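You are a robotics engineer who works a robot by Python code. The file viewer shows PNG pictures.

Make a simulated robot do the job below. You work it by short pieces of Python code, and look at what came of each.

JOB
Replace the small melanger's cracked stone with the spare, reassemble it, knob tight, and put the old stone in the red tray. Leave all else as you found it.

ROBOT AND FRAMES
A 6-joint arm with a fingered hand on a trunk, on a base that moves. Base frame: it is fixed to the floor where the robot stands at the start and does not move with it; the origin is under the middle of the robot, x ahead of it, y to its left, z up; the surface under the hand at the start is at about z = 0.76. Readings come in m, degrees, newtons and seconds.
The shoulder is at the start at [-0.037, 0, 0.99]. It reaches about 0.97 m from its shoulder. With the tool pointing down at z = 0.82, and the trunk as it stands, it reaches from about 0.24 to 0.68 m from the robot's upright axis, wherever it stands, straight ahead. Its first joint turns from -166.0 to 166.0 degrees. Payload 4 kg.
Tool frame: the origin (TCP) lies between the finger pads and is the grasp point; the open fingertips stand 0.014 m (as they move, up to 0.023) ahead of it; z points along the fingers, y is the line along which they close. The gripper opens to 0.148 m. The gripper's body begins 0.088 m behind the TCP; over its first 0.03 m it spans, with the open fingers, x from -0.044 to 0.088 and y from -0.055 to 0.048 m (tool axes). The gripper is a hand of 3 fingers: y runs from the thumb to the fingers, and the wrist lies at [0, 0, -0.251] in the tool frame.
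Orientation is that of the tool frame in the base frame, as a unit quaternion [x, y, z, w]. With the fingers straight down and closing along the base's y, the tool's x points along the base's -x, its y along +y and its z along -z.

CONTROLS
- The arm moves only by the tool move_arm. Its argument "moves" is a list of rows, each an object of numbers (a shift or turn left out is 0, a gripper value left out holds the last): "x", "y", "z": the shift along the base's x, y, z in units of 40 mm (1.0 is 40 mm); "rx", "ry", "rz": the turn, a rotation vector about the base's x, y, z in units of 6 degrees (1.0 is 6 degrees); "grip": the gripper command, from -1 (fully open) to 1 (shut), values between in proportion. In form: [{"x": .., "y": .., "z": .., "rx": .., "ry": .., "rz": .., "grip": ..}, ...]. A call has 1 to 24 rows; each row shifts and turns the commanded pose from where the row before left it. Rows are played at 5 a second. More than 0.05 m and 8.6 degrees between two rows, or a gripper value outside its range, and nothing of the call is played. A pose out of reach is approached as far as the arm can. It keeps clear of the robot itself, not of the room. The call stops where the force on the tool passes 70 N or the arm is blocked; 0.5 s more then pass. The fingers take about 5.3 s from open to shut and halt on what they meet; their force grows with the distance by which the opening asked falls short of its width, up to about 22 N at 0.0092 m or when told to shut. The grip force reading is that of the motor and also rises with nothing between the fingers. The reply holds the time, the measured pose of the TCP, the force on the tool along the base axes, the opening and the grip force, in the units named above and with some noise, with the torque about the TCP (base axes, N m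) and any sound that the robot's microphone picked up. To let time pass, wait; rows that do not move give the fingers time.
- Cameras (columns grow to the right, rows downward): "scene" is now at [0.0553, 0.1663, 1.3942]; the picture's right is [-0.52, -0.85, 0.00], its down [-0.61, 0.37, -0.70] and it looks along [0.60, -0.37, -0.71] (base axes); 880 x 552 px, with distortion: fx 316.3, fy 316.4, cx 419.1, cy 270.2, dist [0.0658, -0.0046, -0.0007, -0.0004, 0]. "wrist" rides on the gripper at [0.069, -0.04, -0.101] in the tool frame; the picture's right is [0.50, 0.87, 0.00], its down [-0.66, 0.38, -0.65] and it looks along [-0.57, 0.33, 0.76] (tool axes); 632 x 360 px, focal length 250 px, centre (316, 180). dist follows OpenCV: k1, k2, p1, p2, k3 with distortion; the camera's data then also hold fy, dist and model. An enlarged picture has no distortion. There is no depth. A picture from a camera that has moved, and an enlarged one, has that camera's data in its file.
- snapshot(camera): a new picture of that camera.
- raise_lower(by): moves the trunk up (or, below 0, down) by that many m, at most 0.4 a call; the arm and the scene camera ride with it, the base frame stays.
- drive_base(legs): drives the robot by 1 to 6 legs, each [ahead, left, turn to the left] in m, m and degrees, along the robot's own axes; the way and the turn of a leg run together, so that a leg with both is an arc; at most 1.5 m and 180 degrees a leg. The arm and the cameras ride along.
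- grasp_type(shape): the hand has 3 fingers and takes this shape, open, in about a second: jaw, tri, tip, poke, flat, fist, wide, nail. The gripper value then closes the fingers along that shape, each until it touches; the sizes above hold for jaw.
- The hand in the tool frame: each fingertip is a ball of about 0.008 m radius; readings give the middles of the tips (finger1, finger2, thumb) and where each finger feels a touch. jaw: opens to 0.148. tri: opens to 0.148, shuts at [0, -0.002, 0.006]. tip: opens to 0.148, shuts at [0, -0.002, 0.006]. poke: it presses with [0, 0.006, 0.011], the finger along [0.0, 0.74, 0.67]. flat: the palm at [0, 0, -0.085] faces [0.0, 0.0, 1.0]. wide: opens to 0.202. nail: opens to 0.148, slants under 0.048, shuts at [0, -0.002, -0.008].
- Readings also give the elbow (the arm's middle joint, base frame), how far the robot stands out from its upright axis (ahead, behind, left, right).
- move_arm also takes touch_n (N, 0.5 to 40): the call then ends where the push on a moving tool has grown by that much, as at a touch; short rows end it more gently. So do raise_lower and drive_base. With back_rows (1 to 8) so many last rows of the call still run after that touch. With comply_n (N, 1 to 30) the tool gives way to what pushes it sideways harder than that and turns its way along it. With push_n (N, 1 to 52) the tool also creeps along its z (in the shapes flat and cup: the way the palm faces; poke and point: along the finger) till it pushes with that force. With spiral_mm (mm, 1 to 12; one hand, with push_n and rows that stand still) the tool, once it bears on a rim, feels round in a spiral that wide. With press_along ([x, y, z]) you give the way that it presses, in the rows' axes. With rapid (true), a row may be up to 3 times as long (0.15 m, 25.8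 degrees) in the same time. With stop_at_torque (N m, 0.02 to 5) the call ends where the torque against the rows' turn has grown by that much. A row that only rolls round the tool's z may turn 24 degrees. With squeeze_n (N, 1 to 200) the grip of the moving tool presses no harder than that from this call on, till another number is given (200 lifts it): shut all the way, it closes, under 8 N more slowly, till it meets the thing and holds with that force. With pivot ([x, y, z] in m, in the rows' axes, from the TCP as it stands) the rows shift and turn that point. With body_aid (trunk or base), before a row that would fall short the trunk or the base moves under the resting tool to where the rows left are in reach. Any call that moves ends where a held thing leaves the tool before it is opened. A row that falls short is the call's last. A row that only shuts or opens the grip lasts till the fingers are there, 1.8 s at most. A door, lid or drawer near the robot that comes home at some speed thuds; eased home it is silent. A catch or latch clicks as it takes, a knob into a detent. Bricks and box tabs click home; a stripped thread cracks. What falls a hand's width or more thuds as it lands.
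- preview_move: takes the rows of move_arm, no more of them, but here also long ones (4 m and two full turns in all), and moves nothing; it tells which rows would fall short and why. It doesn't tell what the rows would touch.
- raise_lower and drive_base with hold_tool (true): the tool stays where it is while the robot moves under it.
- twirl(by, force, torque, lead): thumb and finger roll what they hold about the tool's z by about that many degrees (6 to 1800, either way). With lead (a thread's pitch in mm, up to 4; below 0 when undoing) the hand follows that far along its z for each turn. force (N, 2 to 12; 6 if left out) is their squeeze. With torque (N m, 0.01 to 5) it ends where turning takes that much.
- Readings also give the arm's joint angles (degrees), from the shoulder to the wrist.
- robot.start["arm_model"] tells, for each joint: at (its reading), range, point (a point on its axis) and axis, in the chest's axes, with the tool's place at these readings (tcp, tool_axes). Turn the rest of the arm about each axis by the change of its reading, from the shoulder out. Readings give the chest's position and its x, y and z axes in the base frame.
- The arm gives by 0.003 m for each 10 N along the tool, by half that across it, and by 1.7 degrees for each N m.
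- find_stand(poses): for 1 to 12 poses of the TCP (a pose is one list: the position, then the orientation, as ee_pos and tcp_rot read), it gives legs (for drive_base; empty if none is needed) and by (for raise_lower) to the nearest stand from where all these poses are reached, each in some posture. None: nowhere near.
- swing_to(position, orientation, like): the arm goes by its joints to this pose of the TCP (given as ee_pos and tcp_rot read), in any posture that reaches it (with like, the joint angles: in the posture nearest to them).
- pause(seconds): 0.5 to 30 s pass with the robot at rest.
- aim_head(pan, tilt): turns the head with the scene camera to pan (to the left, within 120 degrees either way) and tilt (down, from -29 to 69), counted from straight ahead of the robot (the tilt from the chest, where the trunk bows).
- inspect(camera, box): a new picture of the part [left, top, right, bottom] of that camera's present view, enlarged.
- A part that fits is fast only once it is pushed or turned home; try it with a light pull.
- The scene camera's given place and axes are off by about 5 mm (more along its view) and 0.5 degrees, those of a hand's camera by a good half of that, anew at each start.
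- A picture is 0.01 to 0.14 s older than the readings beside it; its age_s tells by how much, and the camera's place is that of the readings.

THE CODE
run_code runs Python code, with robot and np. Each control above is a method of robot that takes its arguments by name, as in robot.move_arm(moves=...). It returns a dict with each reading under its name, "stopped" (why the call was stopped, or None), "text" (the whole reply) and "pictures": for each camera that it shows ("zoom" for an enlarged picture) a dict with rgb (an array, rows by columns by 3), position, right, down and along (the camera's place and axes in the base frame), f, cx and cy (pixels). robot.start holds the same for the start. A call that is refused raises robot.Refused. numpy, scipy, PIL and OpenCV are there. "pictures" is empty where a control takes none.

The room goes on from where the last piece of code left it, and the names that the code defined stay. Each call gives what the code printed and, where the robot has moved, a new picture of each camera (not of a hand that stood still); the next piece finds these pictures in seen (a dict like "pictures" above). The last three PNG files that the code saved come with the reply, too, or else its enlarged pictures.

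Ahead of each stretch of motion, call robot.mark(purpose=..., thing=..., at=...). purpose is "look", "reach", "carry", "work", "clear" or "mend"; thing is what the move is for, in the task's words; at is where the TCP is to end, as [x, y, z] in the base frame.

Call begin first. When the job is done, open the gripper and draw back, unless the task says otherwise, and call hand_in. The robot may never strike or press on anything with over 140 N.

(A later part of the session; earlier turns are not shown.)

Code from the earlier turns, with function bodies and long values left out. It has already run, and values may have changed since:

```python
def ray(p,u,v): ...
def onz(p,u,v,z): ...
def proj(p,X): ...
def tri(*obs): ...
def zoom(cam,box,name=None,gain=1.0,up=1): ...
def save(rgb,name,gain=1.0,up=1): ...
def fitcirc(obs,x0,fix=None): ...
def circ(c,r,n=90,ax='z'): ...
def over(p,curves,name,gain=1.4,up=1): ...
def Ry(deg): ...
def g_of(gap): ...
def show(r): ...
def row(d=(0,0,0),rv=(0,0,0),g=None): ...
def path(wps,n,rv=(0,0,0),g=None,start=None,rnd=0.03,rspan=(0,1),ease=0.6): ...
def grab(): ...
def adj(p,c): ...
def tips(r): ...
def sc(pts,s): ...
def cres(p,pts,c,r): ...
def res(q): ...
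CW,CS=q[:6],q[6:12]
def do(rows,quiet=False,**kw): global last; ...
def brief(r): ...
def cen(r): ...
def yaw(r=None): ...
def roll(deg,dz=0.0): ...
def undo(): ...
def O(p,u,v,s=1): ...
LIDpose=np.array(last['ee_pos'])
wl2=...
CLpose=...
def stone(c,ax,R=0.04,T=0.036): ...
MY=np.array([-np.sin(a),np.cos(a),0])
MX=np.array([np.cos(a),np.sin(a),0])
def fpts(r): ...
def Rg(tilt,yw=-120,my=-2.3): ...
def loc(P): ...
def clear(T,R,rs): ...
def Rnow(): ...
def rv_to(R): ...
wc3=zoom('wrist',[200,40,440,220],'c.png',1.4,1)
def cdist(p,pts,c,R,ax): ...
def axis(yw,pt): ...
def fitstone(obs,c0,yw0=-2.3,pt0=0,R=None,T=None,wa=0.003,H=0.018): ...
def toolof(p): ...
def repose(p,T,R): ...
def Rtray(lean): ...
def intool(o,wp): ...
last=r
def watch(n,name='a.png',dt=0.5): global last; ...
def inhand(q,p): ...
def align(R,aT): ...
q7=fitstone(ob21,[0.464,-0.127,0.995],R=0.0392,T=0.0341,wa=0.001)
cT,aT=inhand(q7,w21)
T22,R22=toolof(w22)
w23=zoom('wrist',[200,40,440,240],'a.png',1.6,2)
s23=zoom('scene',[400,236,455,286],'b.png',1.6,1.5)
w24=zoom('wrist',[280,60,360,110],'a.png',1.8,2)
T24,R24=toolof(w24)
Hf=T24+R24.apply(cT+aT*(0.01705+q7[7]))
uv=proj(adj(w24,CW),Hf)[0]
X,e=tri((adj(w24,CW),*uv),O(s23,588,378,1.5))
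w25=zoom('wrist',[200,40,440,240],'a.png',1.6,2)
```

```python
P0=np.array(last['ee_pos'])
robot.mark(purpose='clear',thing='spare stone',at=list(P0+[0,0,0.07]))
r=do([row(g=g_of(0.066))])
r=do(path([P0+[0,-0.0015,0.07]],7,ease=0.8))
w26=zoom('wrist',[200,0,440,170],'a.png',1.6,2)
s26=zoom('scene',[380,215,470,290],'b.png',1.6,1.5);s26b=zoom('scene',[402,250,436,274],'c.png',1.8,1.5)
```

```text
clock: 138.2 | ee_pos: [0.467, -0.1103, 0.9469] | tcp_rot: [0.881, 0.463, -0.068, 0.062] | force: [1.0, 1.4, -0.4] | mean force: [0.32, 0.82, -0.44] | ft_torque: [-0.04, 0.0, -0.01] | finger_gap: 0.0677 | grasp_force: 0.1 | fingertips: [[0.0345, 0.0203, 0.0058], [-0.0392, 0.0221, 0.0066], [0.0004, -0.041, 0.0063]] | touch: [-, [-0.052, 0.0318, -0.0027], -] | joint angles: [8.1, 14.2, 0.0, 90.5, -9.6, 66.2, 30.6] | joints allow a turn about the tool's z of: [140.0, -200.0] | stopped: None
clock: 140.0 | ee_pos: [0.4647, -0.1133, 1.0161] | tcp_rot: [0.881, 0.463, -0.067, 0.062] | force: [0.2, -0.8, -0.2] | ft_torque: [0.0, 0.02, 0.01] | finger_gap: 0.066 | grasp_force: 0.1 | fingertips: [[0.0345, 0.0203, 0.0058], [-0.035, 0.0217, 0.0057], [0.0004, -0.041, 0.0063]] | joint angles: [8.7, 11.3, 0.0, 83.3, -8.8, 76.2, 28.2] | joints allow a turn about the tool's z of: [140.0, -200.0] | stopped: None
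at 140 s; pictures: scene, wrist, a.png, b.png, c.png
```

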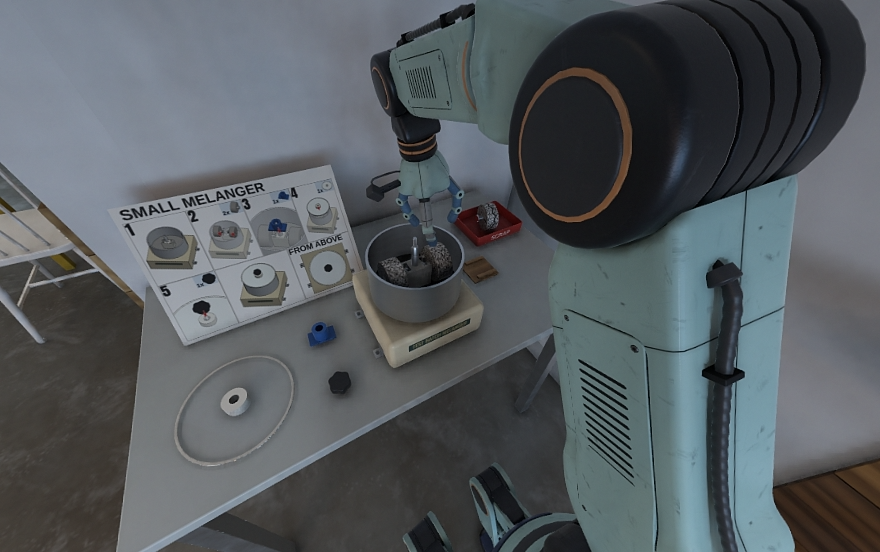

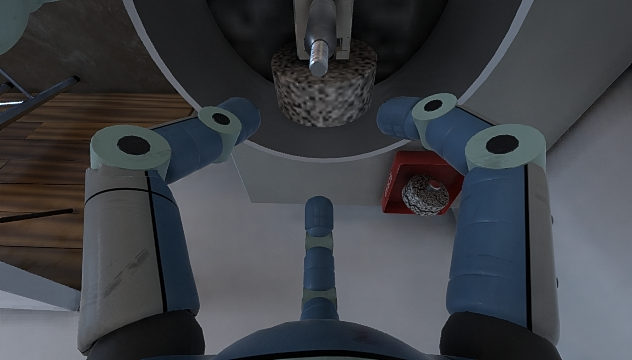

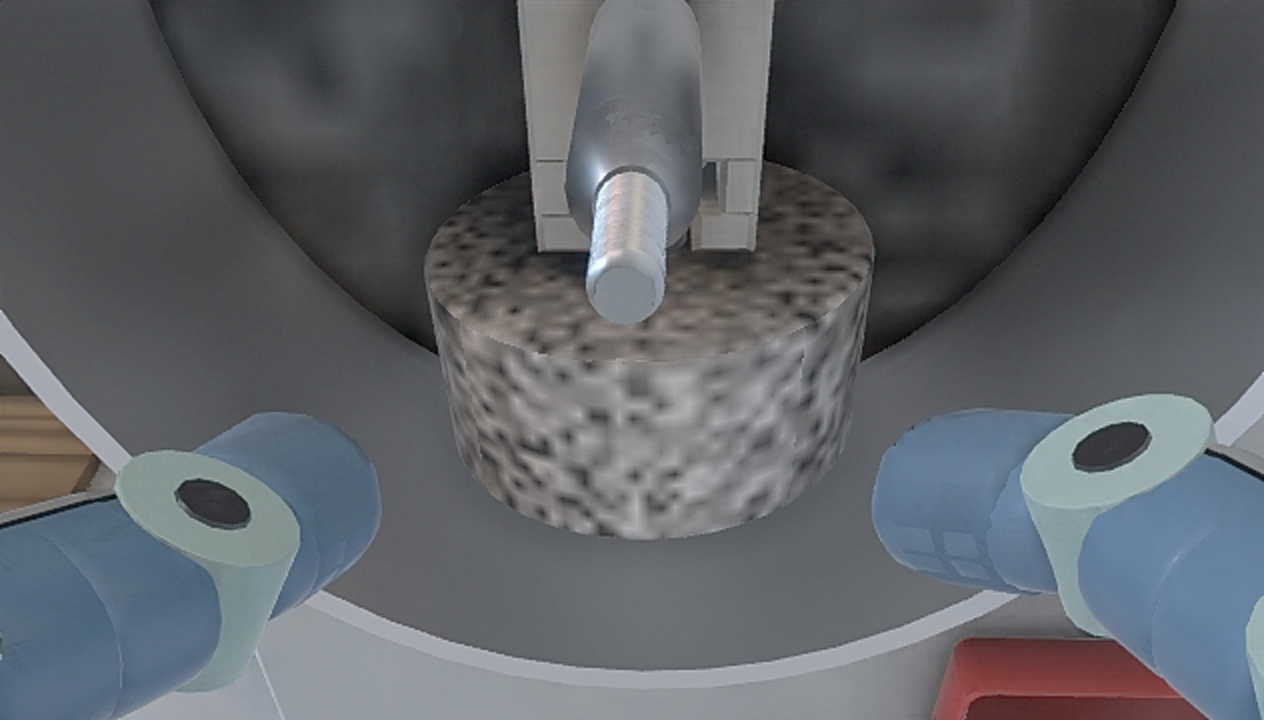

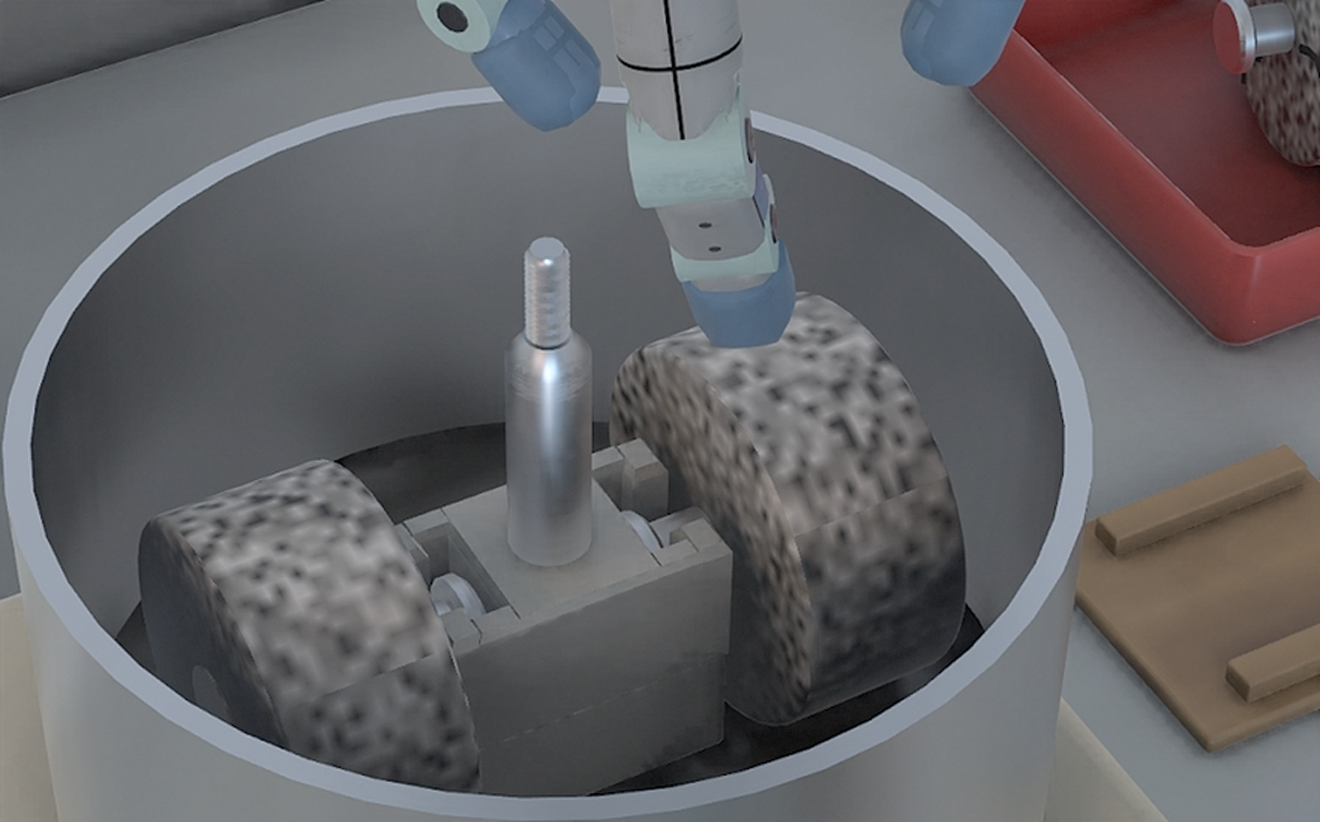

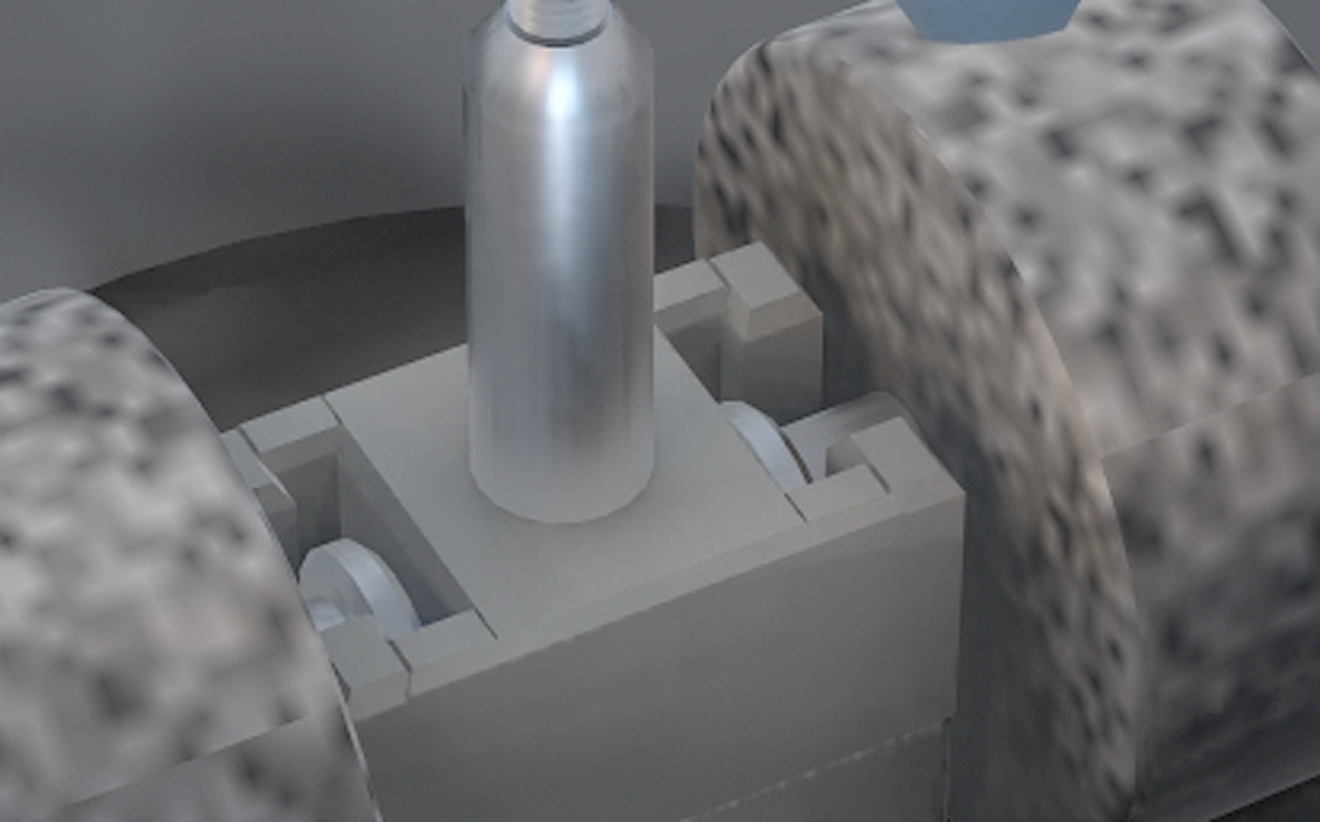

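```python
qc,e=fitcirc([(adj(wc3,CW),[(246,250),(378,250),(312,198),(312,302)])],[.52,.145,.79,.016],{3:0.016});Tc,Rc=toolof(wc3)
a,b=onz(*O(wc3,213,119),0.76),onz(*O(wc3,404,141),0.76);print(qc,Tc,CLpose,np.degrees(np.arctan2(-(b-a)[0],(b-a)[1])))
P=np.array([0.5205,0.1450,0.7915])
robot.mark(purpose='reach',thing='blue clamp',at=list(P))
r=do(path([[0.465,-0.113,1.065],[P[0],P[1],1.05],P],23,rv_to(Ry(-37)),g=g_of(0.05),rnd=0.08,rspan=(0.08,0.8)))
wc4=zoom('wrist',[200,40,440,220],'a.png',1.4,2);print(toolof(wc4)[0],yaw())
```

```text
[0.5214 0.1447 0.7944 0.016 ] [0.5217 0.1453 0.7891] [0.5198 0.1452 0.7916] -6.688445654063751
clock: 144.9 | ee_pos: [0.5237, 0.1463, 0.7902] | tcp_rot: [0.317, 0.948, -0.001, 0.0] | force: [-0.8, -0.1, -0.2] | ft_torque: [0.01, 0.0, 0.03] | finger_gap: 0.0497 | grasp_force: 0.0 | fingertips: [[0.0288, 0.0165, 0.0062], [-0.0278, 0.0175, 0.0056], [-0.0004, -0.0323, 0.0061]] | joint angles: [-15.2, 33.1, 0.0, 85.3, -4.1, 50.7, -35.5] | joints allow a turn about the tool's z of: [200.0, -130.0] | stopped: None
[0.5228 0.1455 0.7886] [-36.9786  -0.0364  -0.1087]
at 145 s; pictures: scene, wrist, a.png
```

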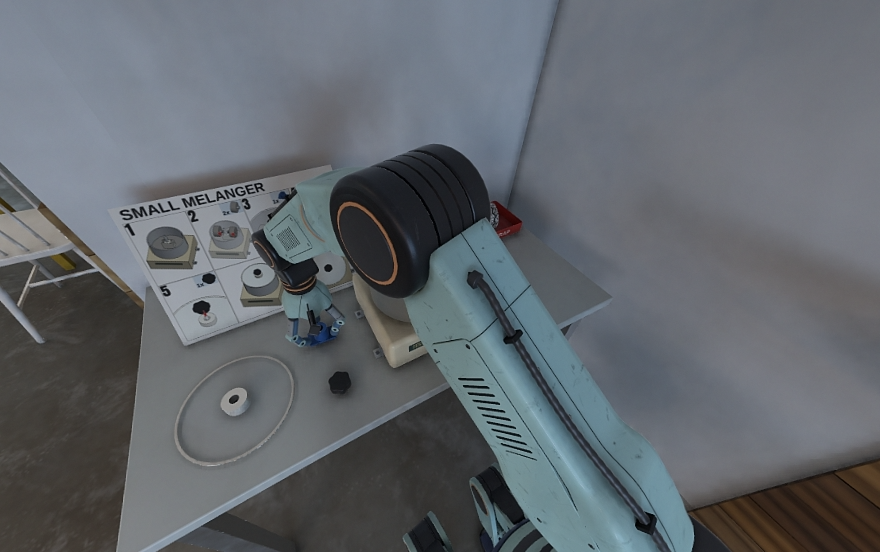

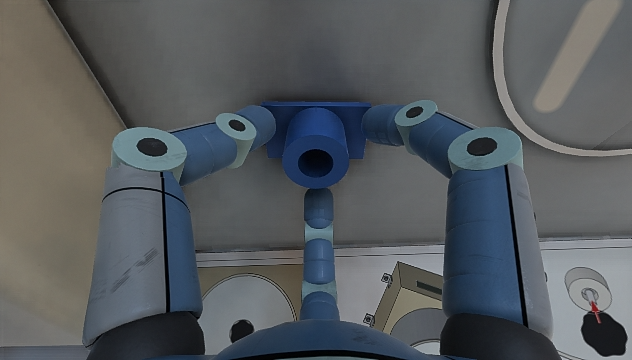

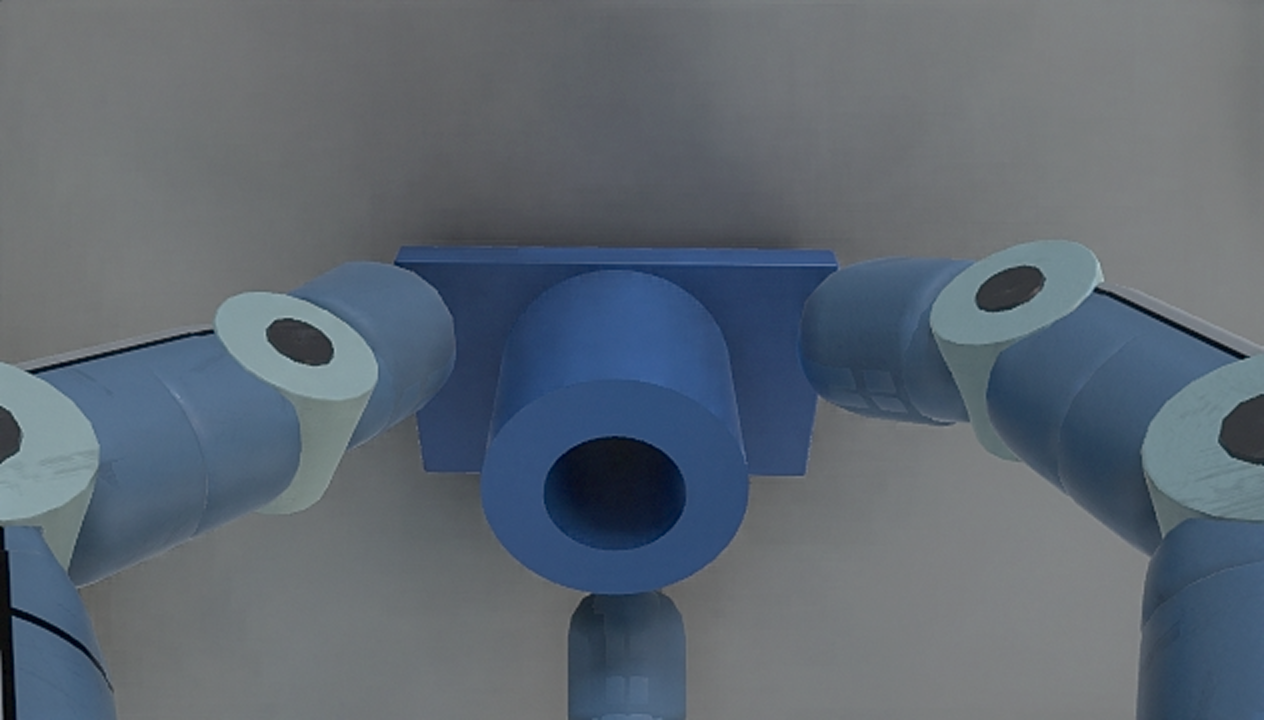

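```python
r=do([row((-0.0025,-0.001,0.002),g=g_of(0.04)),row(),row(g=g_of(0.018)),row()])
wc5=zoom('wrist',[200,40,440,220],'c.png',1.4,2)
if last['finger_gap']>0.027:
    P=np.array([0.468,-0.0733,1.045])
    robot.mark(purpose='carry',thing='blue clamp',at=[0.468,-0.0733,0.956])
    r=do(path([[0.521,0.145,1.07],[P[0],P[1],1.085],P],21,rv_to(Ry(-32.6)),rnd=0.08,rspan=(0.1,0.9)))
    wc6=zoom('wrist',[200,40,440,220],'a.png',1.4,2);sc6=zoom('scene',[385,200,455,270],'b.png',1.6,1.5)
```

```text
clock: 146.2 | ee_pos: [0.5195, 0.1453, 0.7923] | tcp_rot: [0.317, 0.948, -0.001, 0.0] | force: [0.5, -0.5, -1.0] | mean force: [-0.23, -0.01, -0.02] | ft_torque: [-0.01, 0.01, -0.01] | finger_gap: 0.0367 | grasp_force: 22.2 | fingertips: [[0.0172, 0.0112, 0.0034], [-0.0154, 0.0084, 0.0036], [0.0003, -0.0227, 0.0038]] | touch: [[0.0139, 0.0066, 0.0023], [-0.012, 0.0057, 0.0034], [0.0005, -0.0178, 0.0046]] | joint angles: [-15.2, 32.5, 0.0, 86.1, -4.1, 50.5, -35.5] | joints allow a turn about the tool's z of: [200.0, -130.0] | stopped: None
clock: 150.8 | ee_pos: [0.4703, -0.074, 1.0458] | tcp_rot: [0.28, 0.96, 0.001, -0.002] | force: [-0.6, -0.4, 0.4] | ft_torque: [0.03, 0.01, -0.03] | finger_gap: 0.0358 | grasp_force: 22.1 | fingertips: [[0.018, 0.0099, 0.0026], [-0.0154, 0.0084, 0.0036], [0.0003, -0.0227, 0.0038]] | touch: [[0.0146, 0.0058, 0.0036], [-0.0115, 0.005, 0.0038], [0.0018, -0.0197, 0.0043]] | joint angles: [9.9, 8.9, 0.0, 81.2, 2.2, 78.7, -67.6] | joints allow a turn about the tool's z of: [240.0, -100.0] | stopped: None
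at 151 s; pictures: scene, wrist, c.png, a.png, b.png
```

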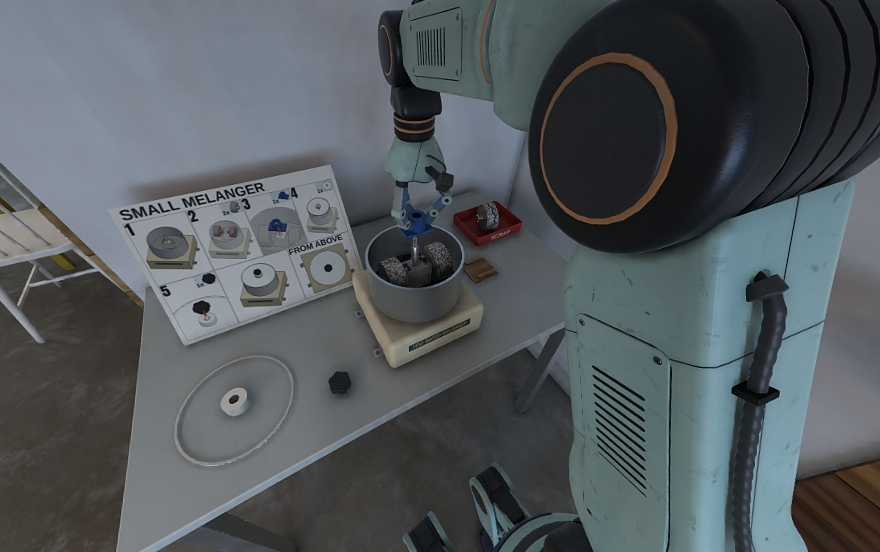

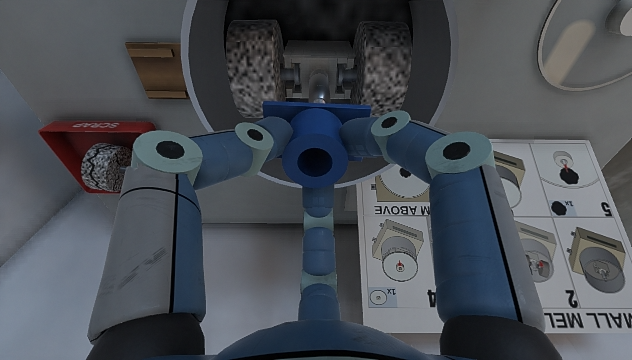

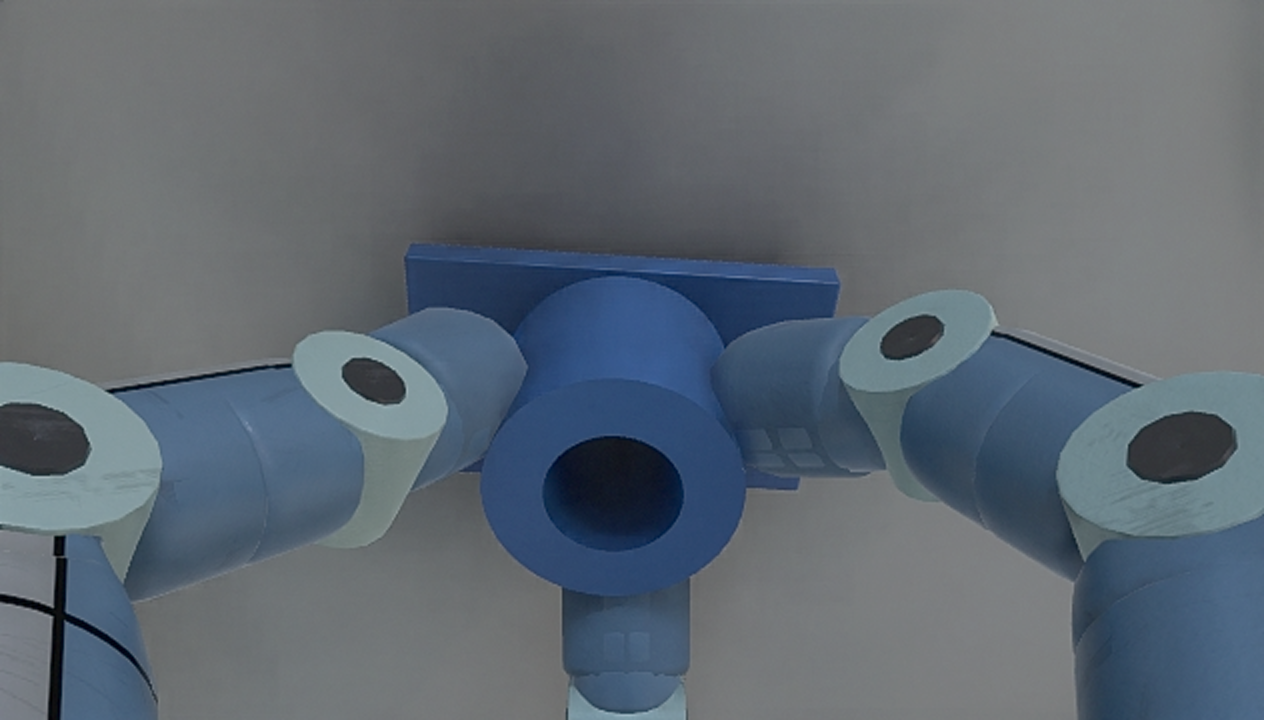

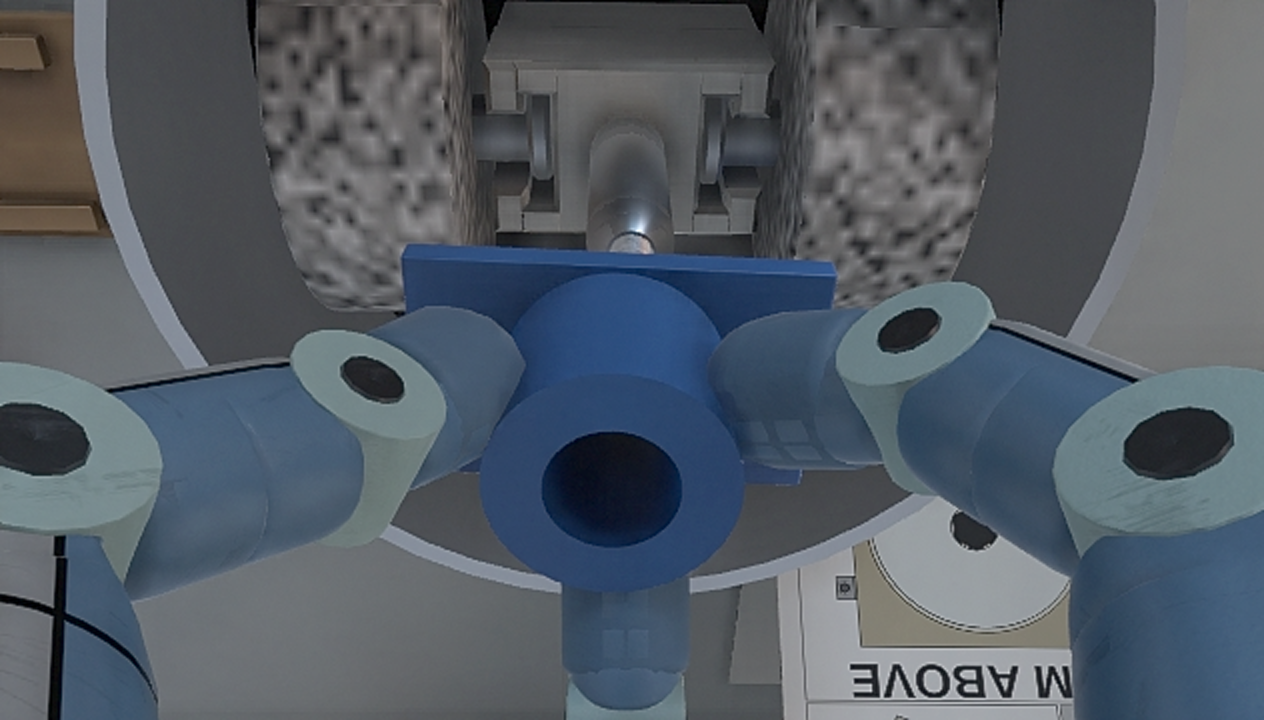

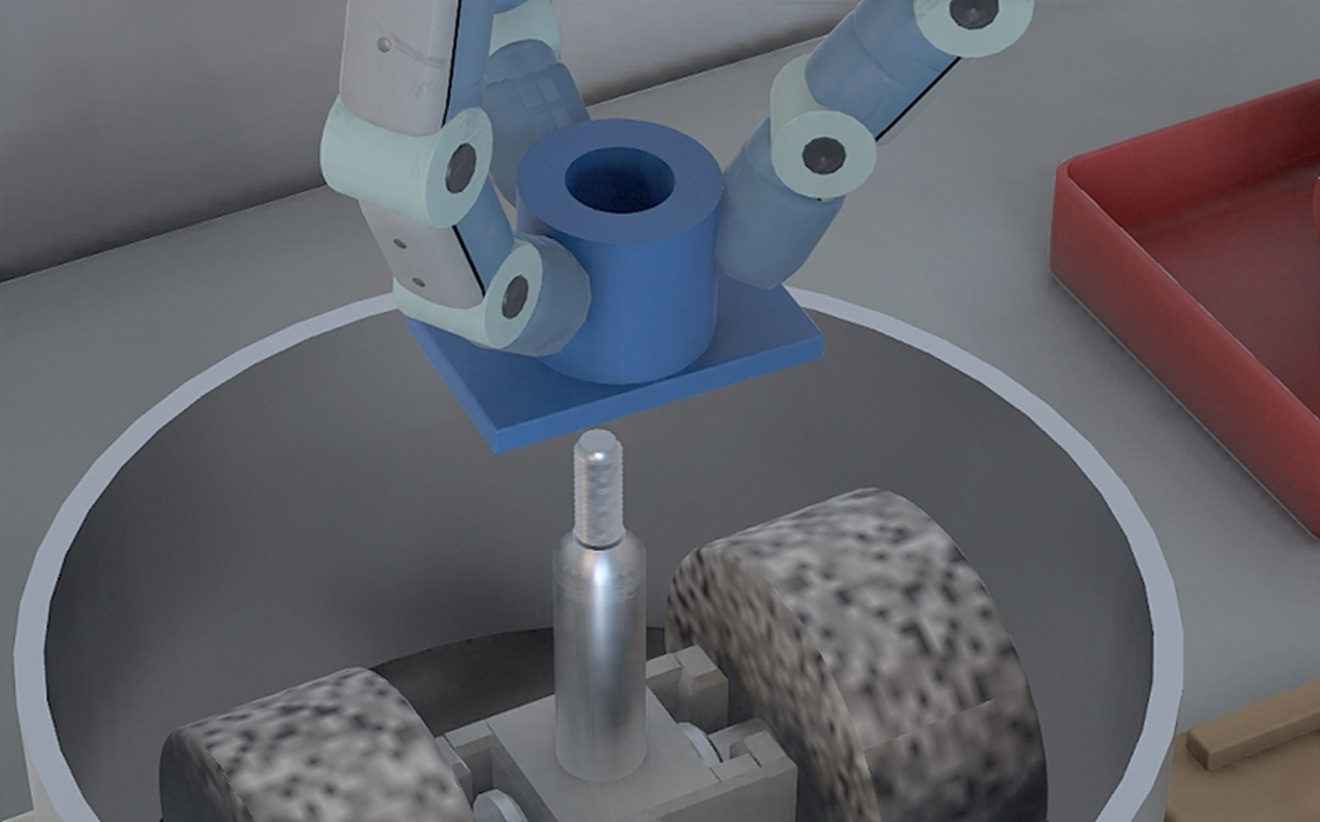

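```python
qc,e=fitcirc([(adj(wc6,CW),sc([(480,485),(744,485),(612,375),(612,592)],2))],[.468,-.073,1.05,.016],{3:0.016});print('boss top',qc,toolof(wc6)[0])
print('tri boss',tri(O(wc6,612,491,2),O(sc6,620,179,1.5)))
A,B=tri(O(wc6,408,244,2),O(sc6,822,355,1.5))[0],tri(O(wc6,833,263,2),O(sc6,497,452,1.5))[0];print(A,B)
zb=qc[2]-0.034;A,B=onz(*O(wc6,408,244,2),zb),onz(*O(wc6,833,263,2),zb);print(A,B,np.degrees(np.arctan2(-(B-A)[0],(B-A)[1])),(A+B)/2+MX*0.018)
K=[onz(*O(wc6,*uv,2),0.9255) for uv in[(483,62),(774,66),(497,232),(753,234)]];print('block',np.mean(K,0),np.degrees(np.arctan2(-(K[1]-K[0])[0],(K[1]-K[0])[1])))
print('stud base',tri(O(wc6,632,250,2),O(sc6,600,535,1.5)))
```

```text
boss top [ 0.4662 -0.0763  1.0499  0.016 ] [ 0.469  -0.0743  1.0445]
tri boss (array([ 0.4657, -0.0762,  1.0504]), [0.00025817776020990225, 0.00025817776021012587])
[ 0.4478 -0.1028  1.0175] [ 0.4526 -0.0458  1.0183]
[ 0.4485 -0.1032  1.0159] [ 0.4535 -0.0454  1.0159] -4.9455699025764535 [ 0.469  -0.075   1.0159]
block [ 0.4678 -0.073   0.9255] -2.957533184007082
stud base (array([ 0.4668, -0.0726,  0.9786]), [0.00021066568867403706, 0.0002106656886739589])
at 151 s; pictures: none, as the robot has not moved
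```

```python
q0,e=fitcirc([(adj(wc4,CW),sc([(481,487),(749,487),(615,379),(615,594)],2))],[.52,.145,.79,.016],{3:0.016})
A0,B0=onz(*O(wc4,402,246,2),q0[2]-.034),onz(*O(wc4,832,251,2),q0[2]-.034);u=(B0-A0)/np.linalg.norm(B0-A0);n=np.array([u[1],-u[0],0]);d=q0[:3]-(A0+B0)/2;print(q0,np.linalg.norm(B0-A0),d@n,d@u)
u=(B-A)/np.linalg.norm(B-A);n=np.array([u[1],-u[0],0]);d=qc[:3]-(A+B)/2;print(np.linalg.norm(B-A),d@n,d@u)
```

```text
[0.5199 0.1441 0.7946 0.016 ] 0.05817510668423613 0.016221752839887922 -8.244374121169488e-05
0.05803789347301221 0.015322500398383372 -0.0007025849184414172
at 151 s; pictures: none, as the robot has not moved
```

```python
r=do([row((0.001,0.0034,-0.004),(-1,1.5,2)),row((0,0,-0.004))]+[row((0,0,-0.005))]*15+[row((0,0,-0.0025))]*5,touch_n=7)
wc7=zoom('wrist',[200,40,440,220],'a.png',1.4,2);sc7=zoom('scene',[380,215,470,290],'b.png',1.6,1.5);print(toolof(wc7)[0])
```

```text
clock: 155.8 | ee_pos: [0.4698, -0.0696, 0.9553] | tcp_rot: [0.261, 0.965, -0.011, -0.011] | force: [0.4, -0.5, 1.5] | ft_torque: [-0.06, 0.0, 0.02] | finger_gap: 0.0353 | grasp_force: 21.9 | fingertips: [[0.0172, 0.009, 0.003], [-0.0164, 0.0081, 0.0028], [0.0, -0.0239, 0.0038]] | touch: [[0.014, 0.0053, 0.0025], [-0.0118, 0.005, 0.0034], [0.0006, -0.0197, 0.004]] | joint angles: [8.2, 12.8, 0.0, 90.5, 0.6, 66.7, -68.0] | joints allow a turn about the tool's z of: [240.0, -100.0] | stopped in row 22: the force on the tool changed by as much as was asked; the commanded pose now lies on the row's line, as far along as the tool got | stopped: stopped in row 22: the force on the tool changed by as much as was asked; the commanded pose now lies on the row's line, as far along as the tool got
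[ 0.4696 -0.0706  0.9538]
at 156 s; pictures: scene, wrist, a.png, b.png
```

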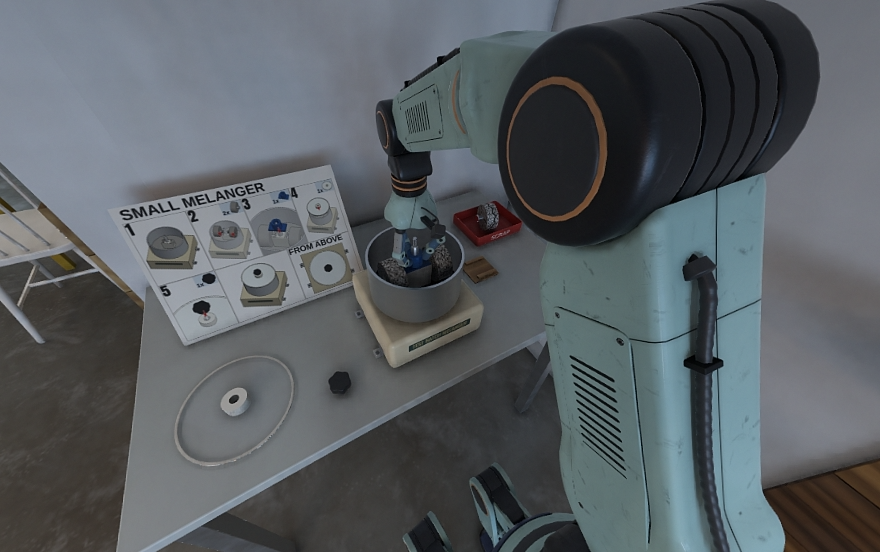

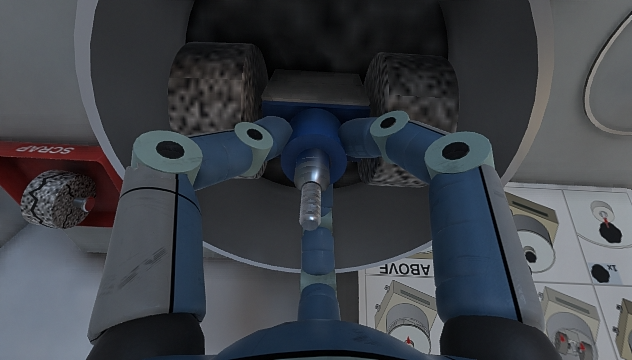

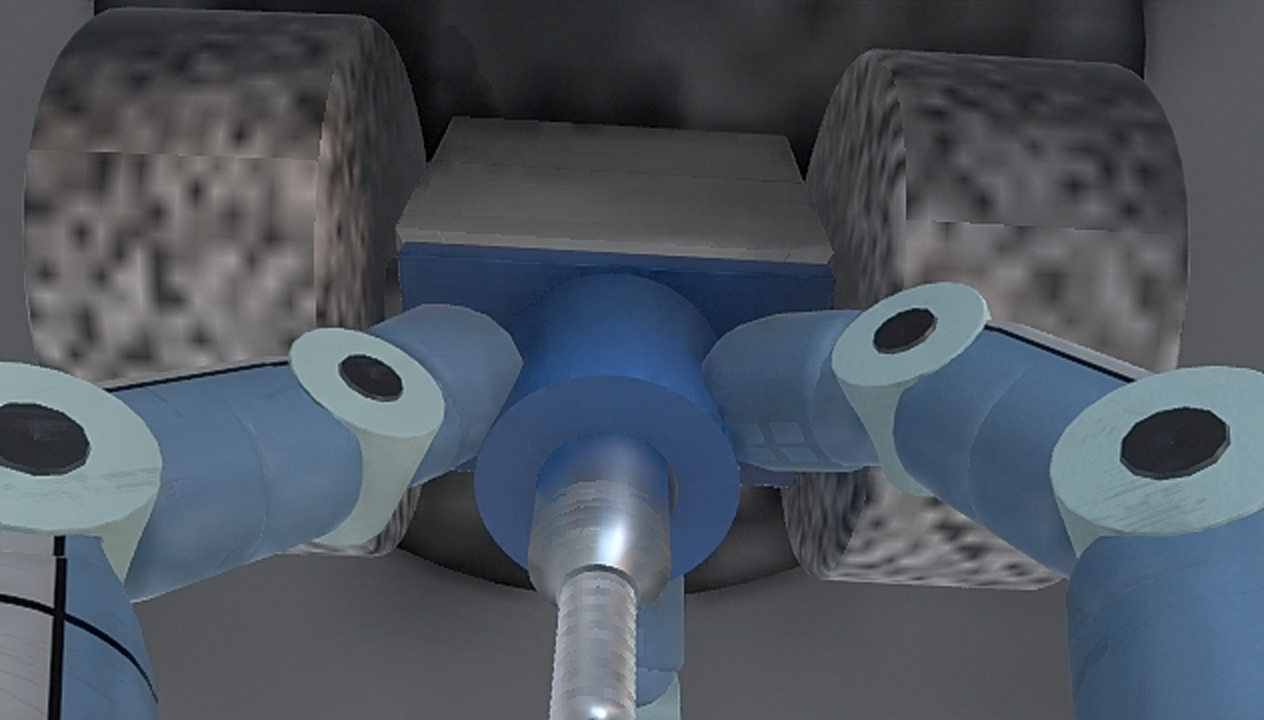

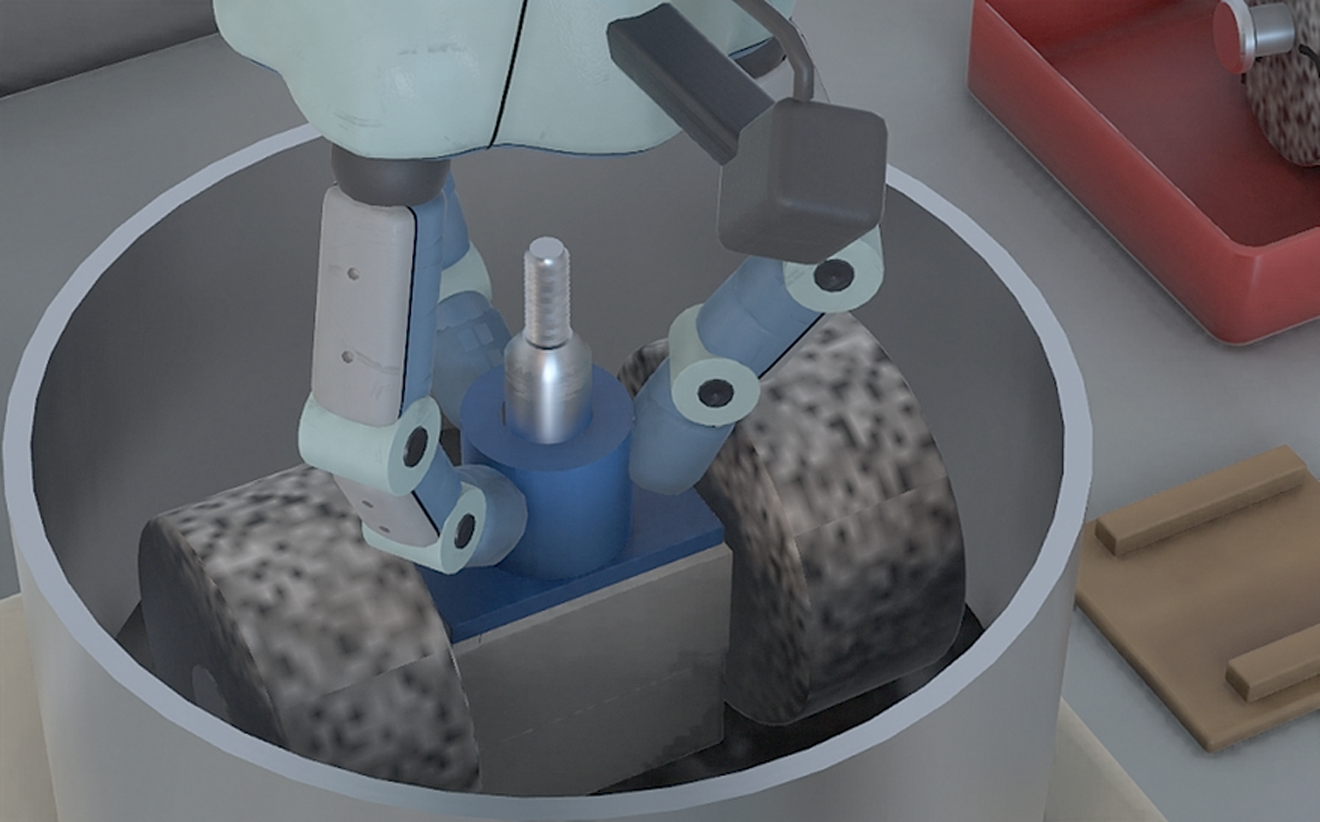

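```python
robot.mark(purpose='clear',thing='blue clamp',at=[0.468,-0.073,1.03])
r=do([row(g=g_of(0.039)),row((-0.001,-0.002,0.002)),row((-0.0005,-0.001,0.008)),row((0,0,0.014),g=g_of(0.062)),row((0,0,0.02)),row((0,0,0.02)),row((0,0,0.012))])
sc8=zoom('scene',[355,210,475,300],'b.png',1.6,1.5);wc8=zoom('wrist',[180,0,450,150],'c.png',1.6,2)
ql,e=fitcirc([(adj(wl2,CW),[(200,208),(426,208),(313,119),(313,300)])],[.46,.33,.78,.0218],{3:0.0218});print(LIDpose,toolof(wl2)[0]);save(wl2['rgb'],'a.png',1.4,2)
```

```text
clock: 157.8 | ee_pos: [0.4677, -0.0732, 1.0298] | tcp_rot: [0.261, 0.965, -0.01, -0.012] | force: [-0.1, 0.0, -0.5] | ft_torque: [0.0, 0.03, -0.02] | finger_gap: 0.0618 | grasp_force: 0.0 | fingertips: [[0.0335, 0.0196, 0.0061], [-0.0339, 0.0187, 0.0064], [0.0, -0.0392, 0.0065]] | joint angles: [8.9, 9.9, 0.0, 82.3, 0.7, 77.9, -68.6] | joints allow a turn about the tool's z of: [240.0, -100.0] | stopped: None
[0.4578 0.3306 0.7798] [0.4599 0.3304 0.7775]
at 158 s; pictures: scene, wrist, b.png, c.png, a.png
```

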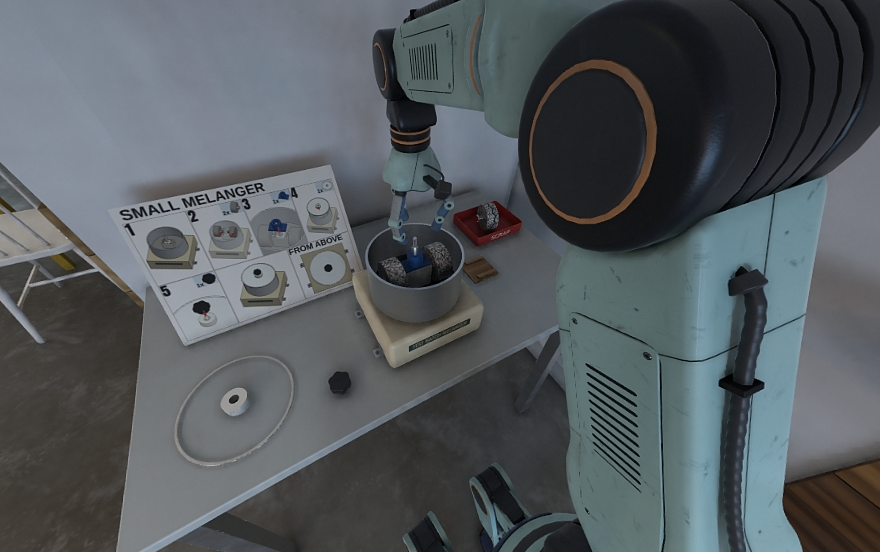

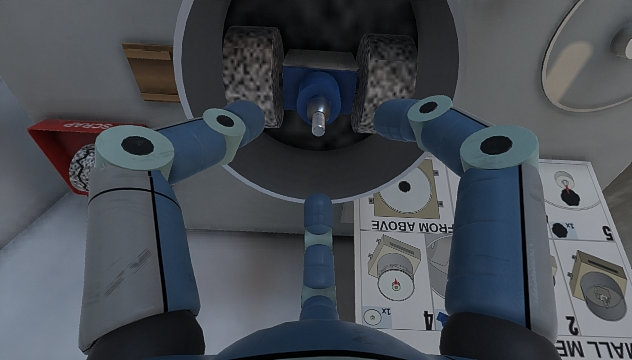

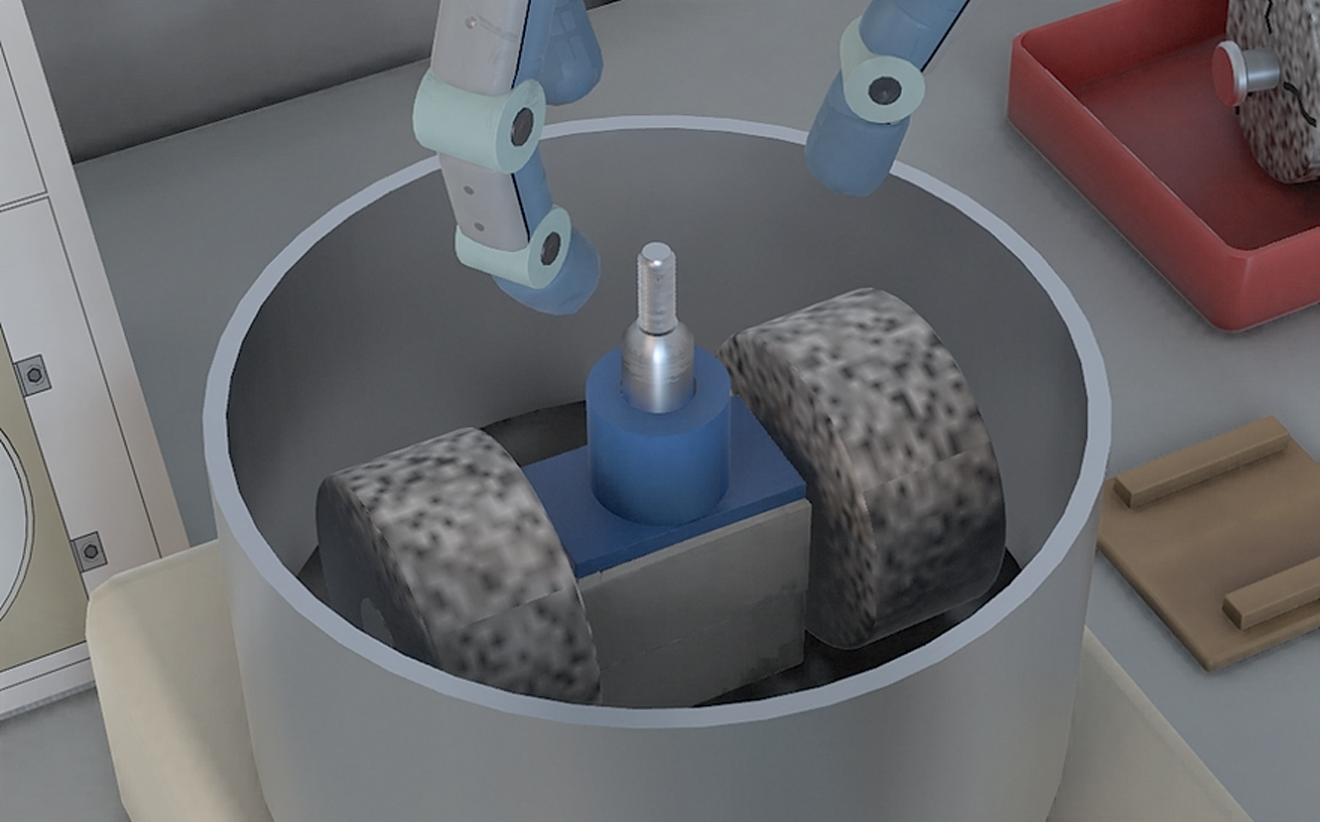

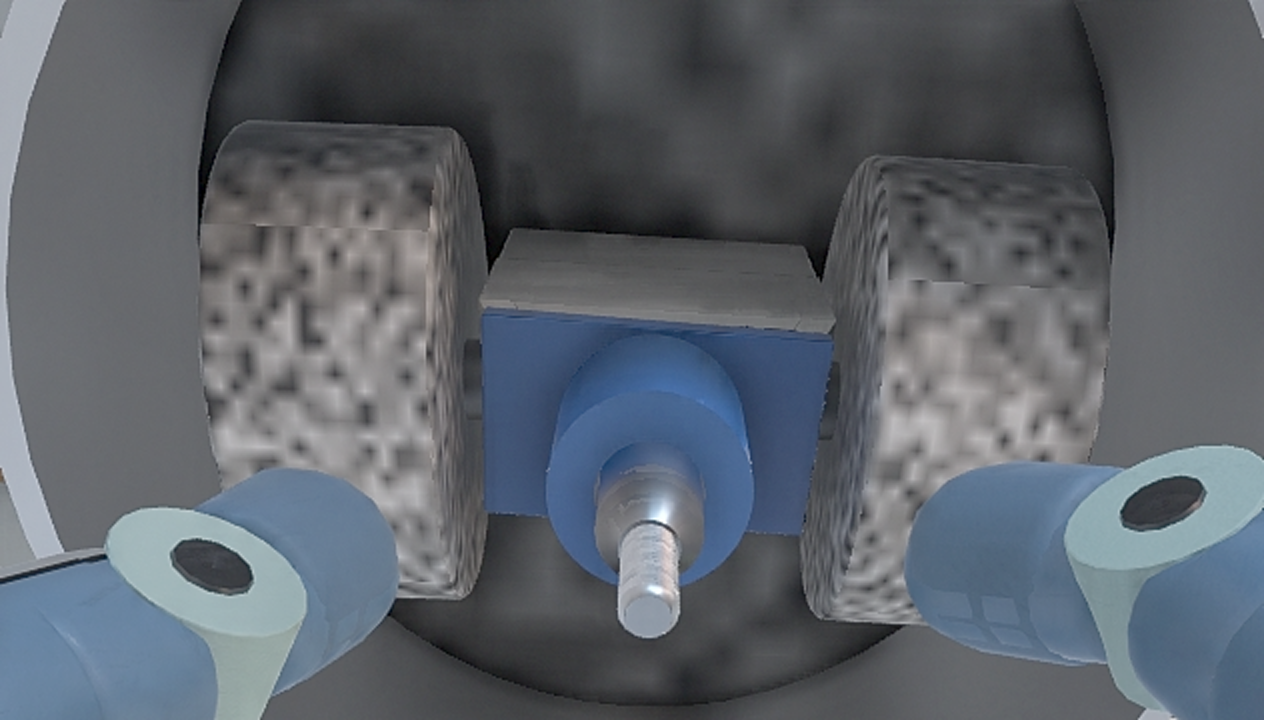

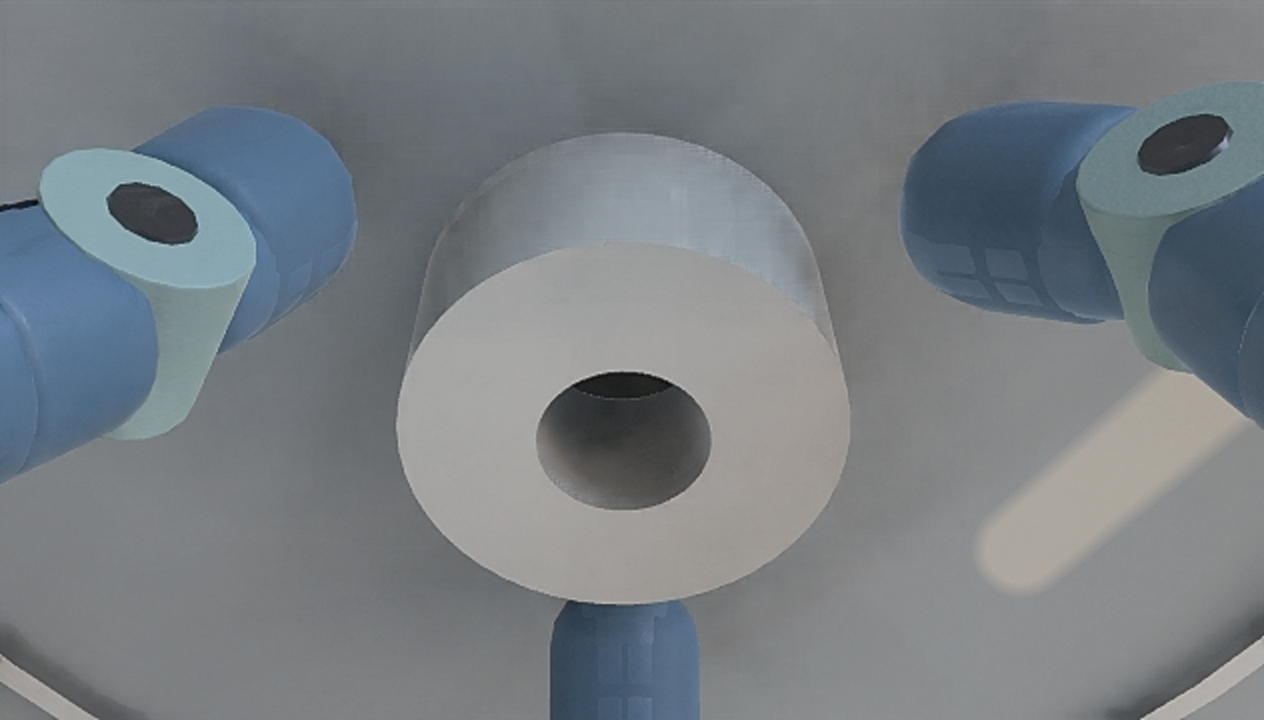

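```python
P=np.array([0.4588,0.3302,0.7805])
robot.mark(purpose='reach',thing='lid',at=list(P))
r=do(path([[0.465,0.0,1.04],[P[0],P[1],0.97],P],20,rv_to(Ry(0)),rnd=0.1,rspan=(0.05,0.8),ease=0.8))
wl3=zoom('wrist',[240,80,400,220],'a.png',1.4,2);print(toolof(wl3)[0],yaw())
```

```text
Traceback (most recent call last):
  File "code68", line 4, in <module>
    r=do(path([[0.465,0.0,1.04],[P[0],P[1],0.97],P],20,rv_to(Ry(0)),rnd=0.1,rspan=(0.05,0.8),ease=0.8))
  File "code13", line 5, in do
    r=robot.move_arm(moves=rows,**kw);last=r;log.append(r)
Refused: row 10 steps farther than a row can; nothing moved
at 158 s; pictures: scene, wrist
```

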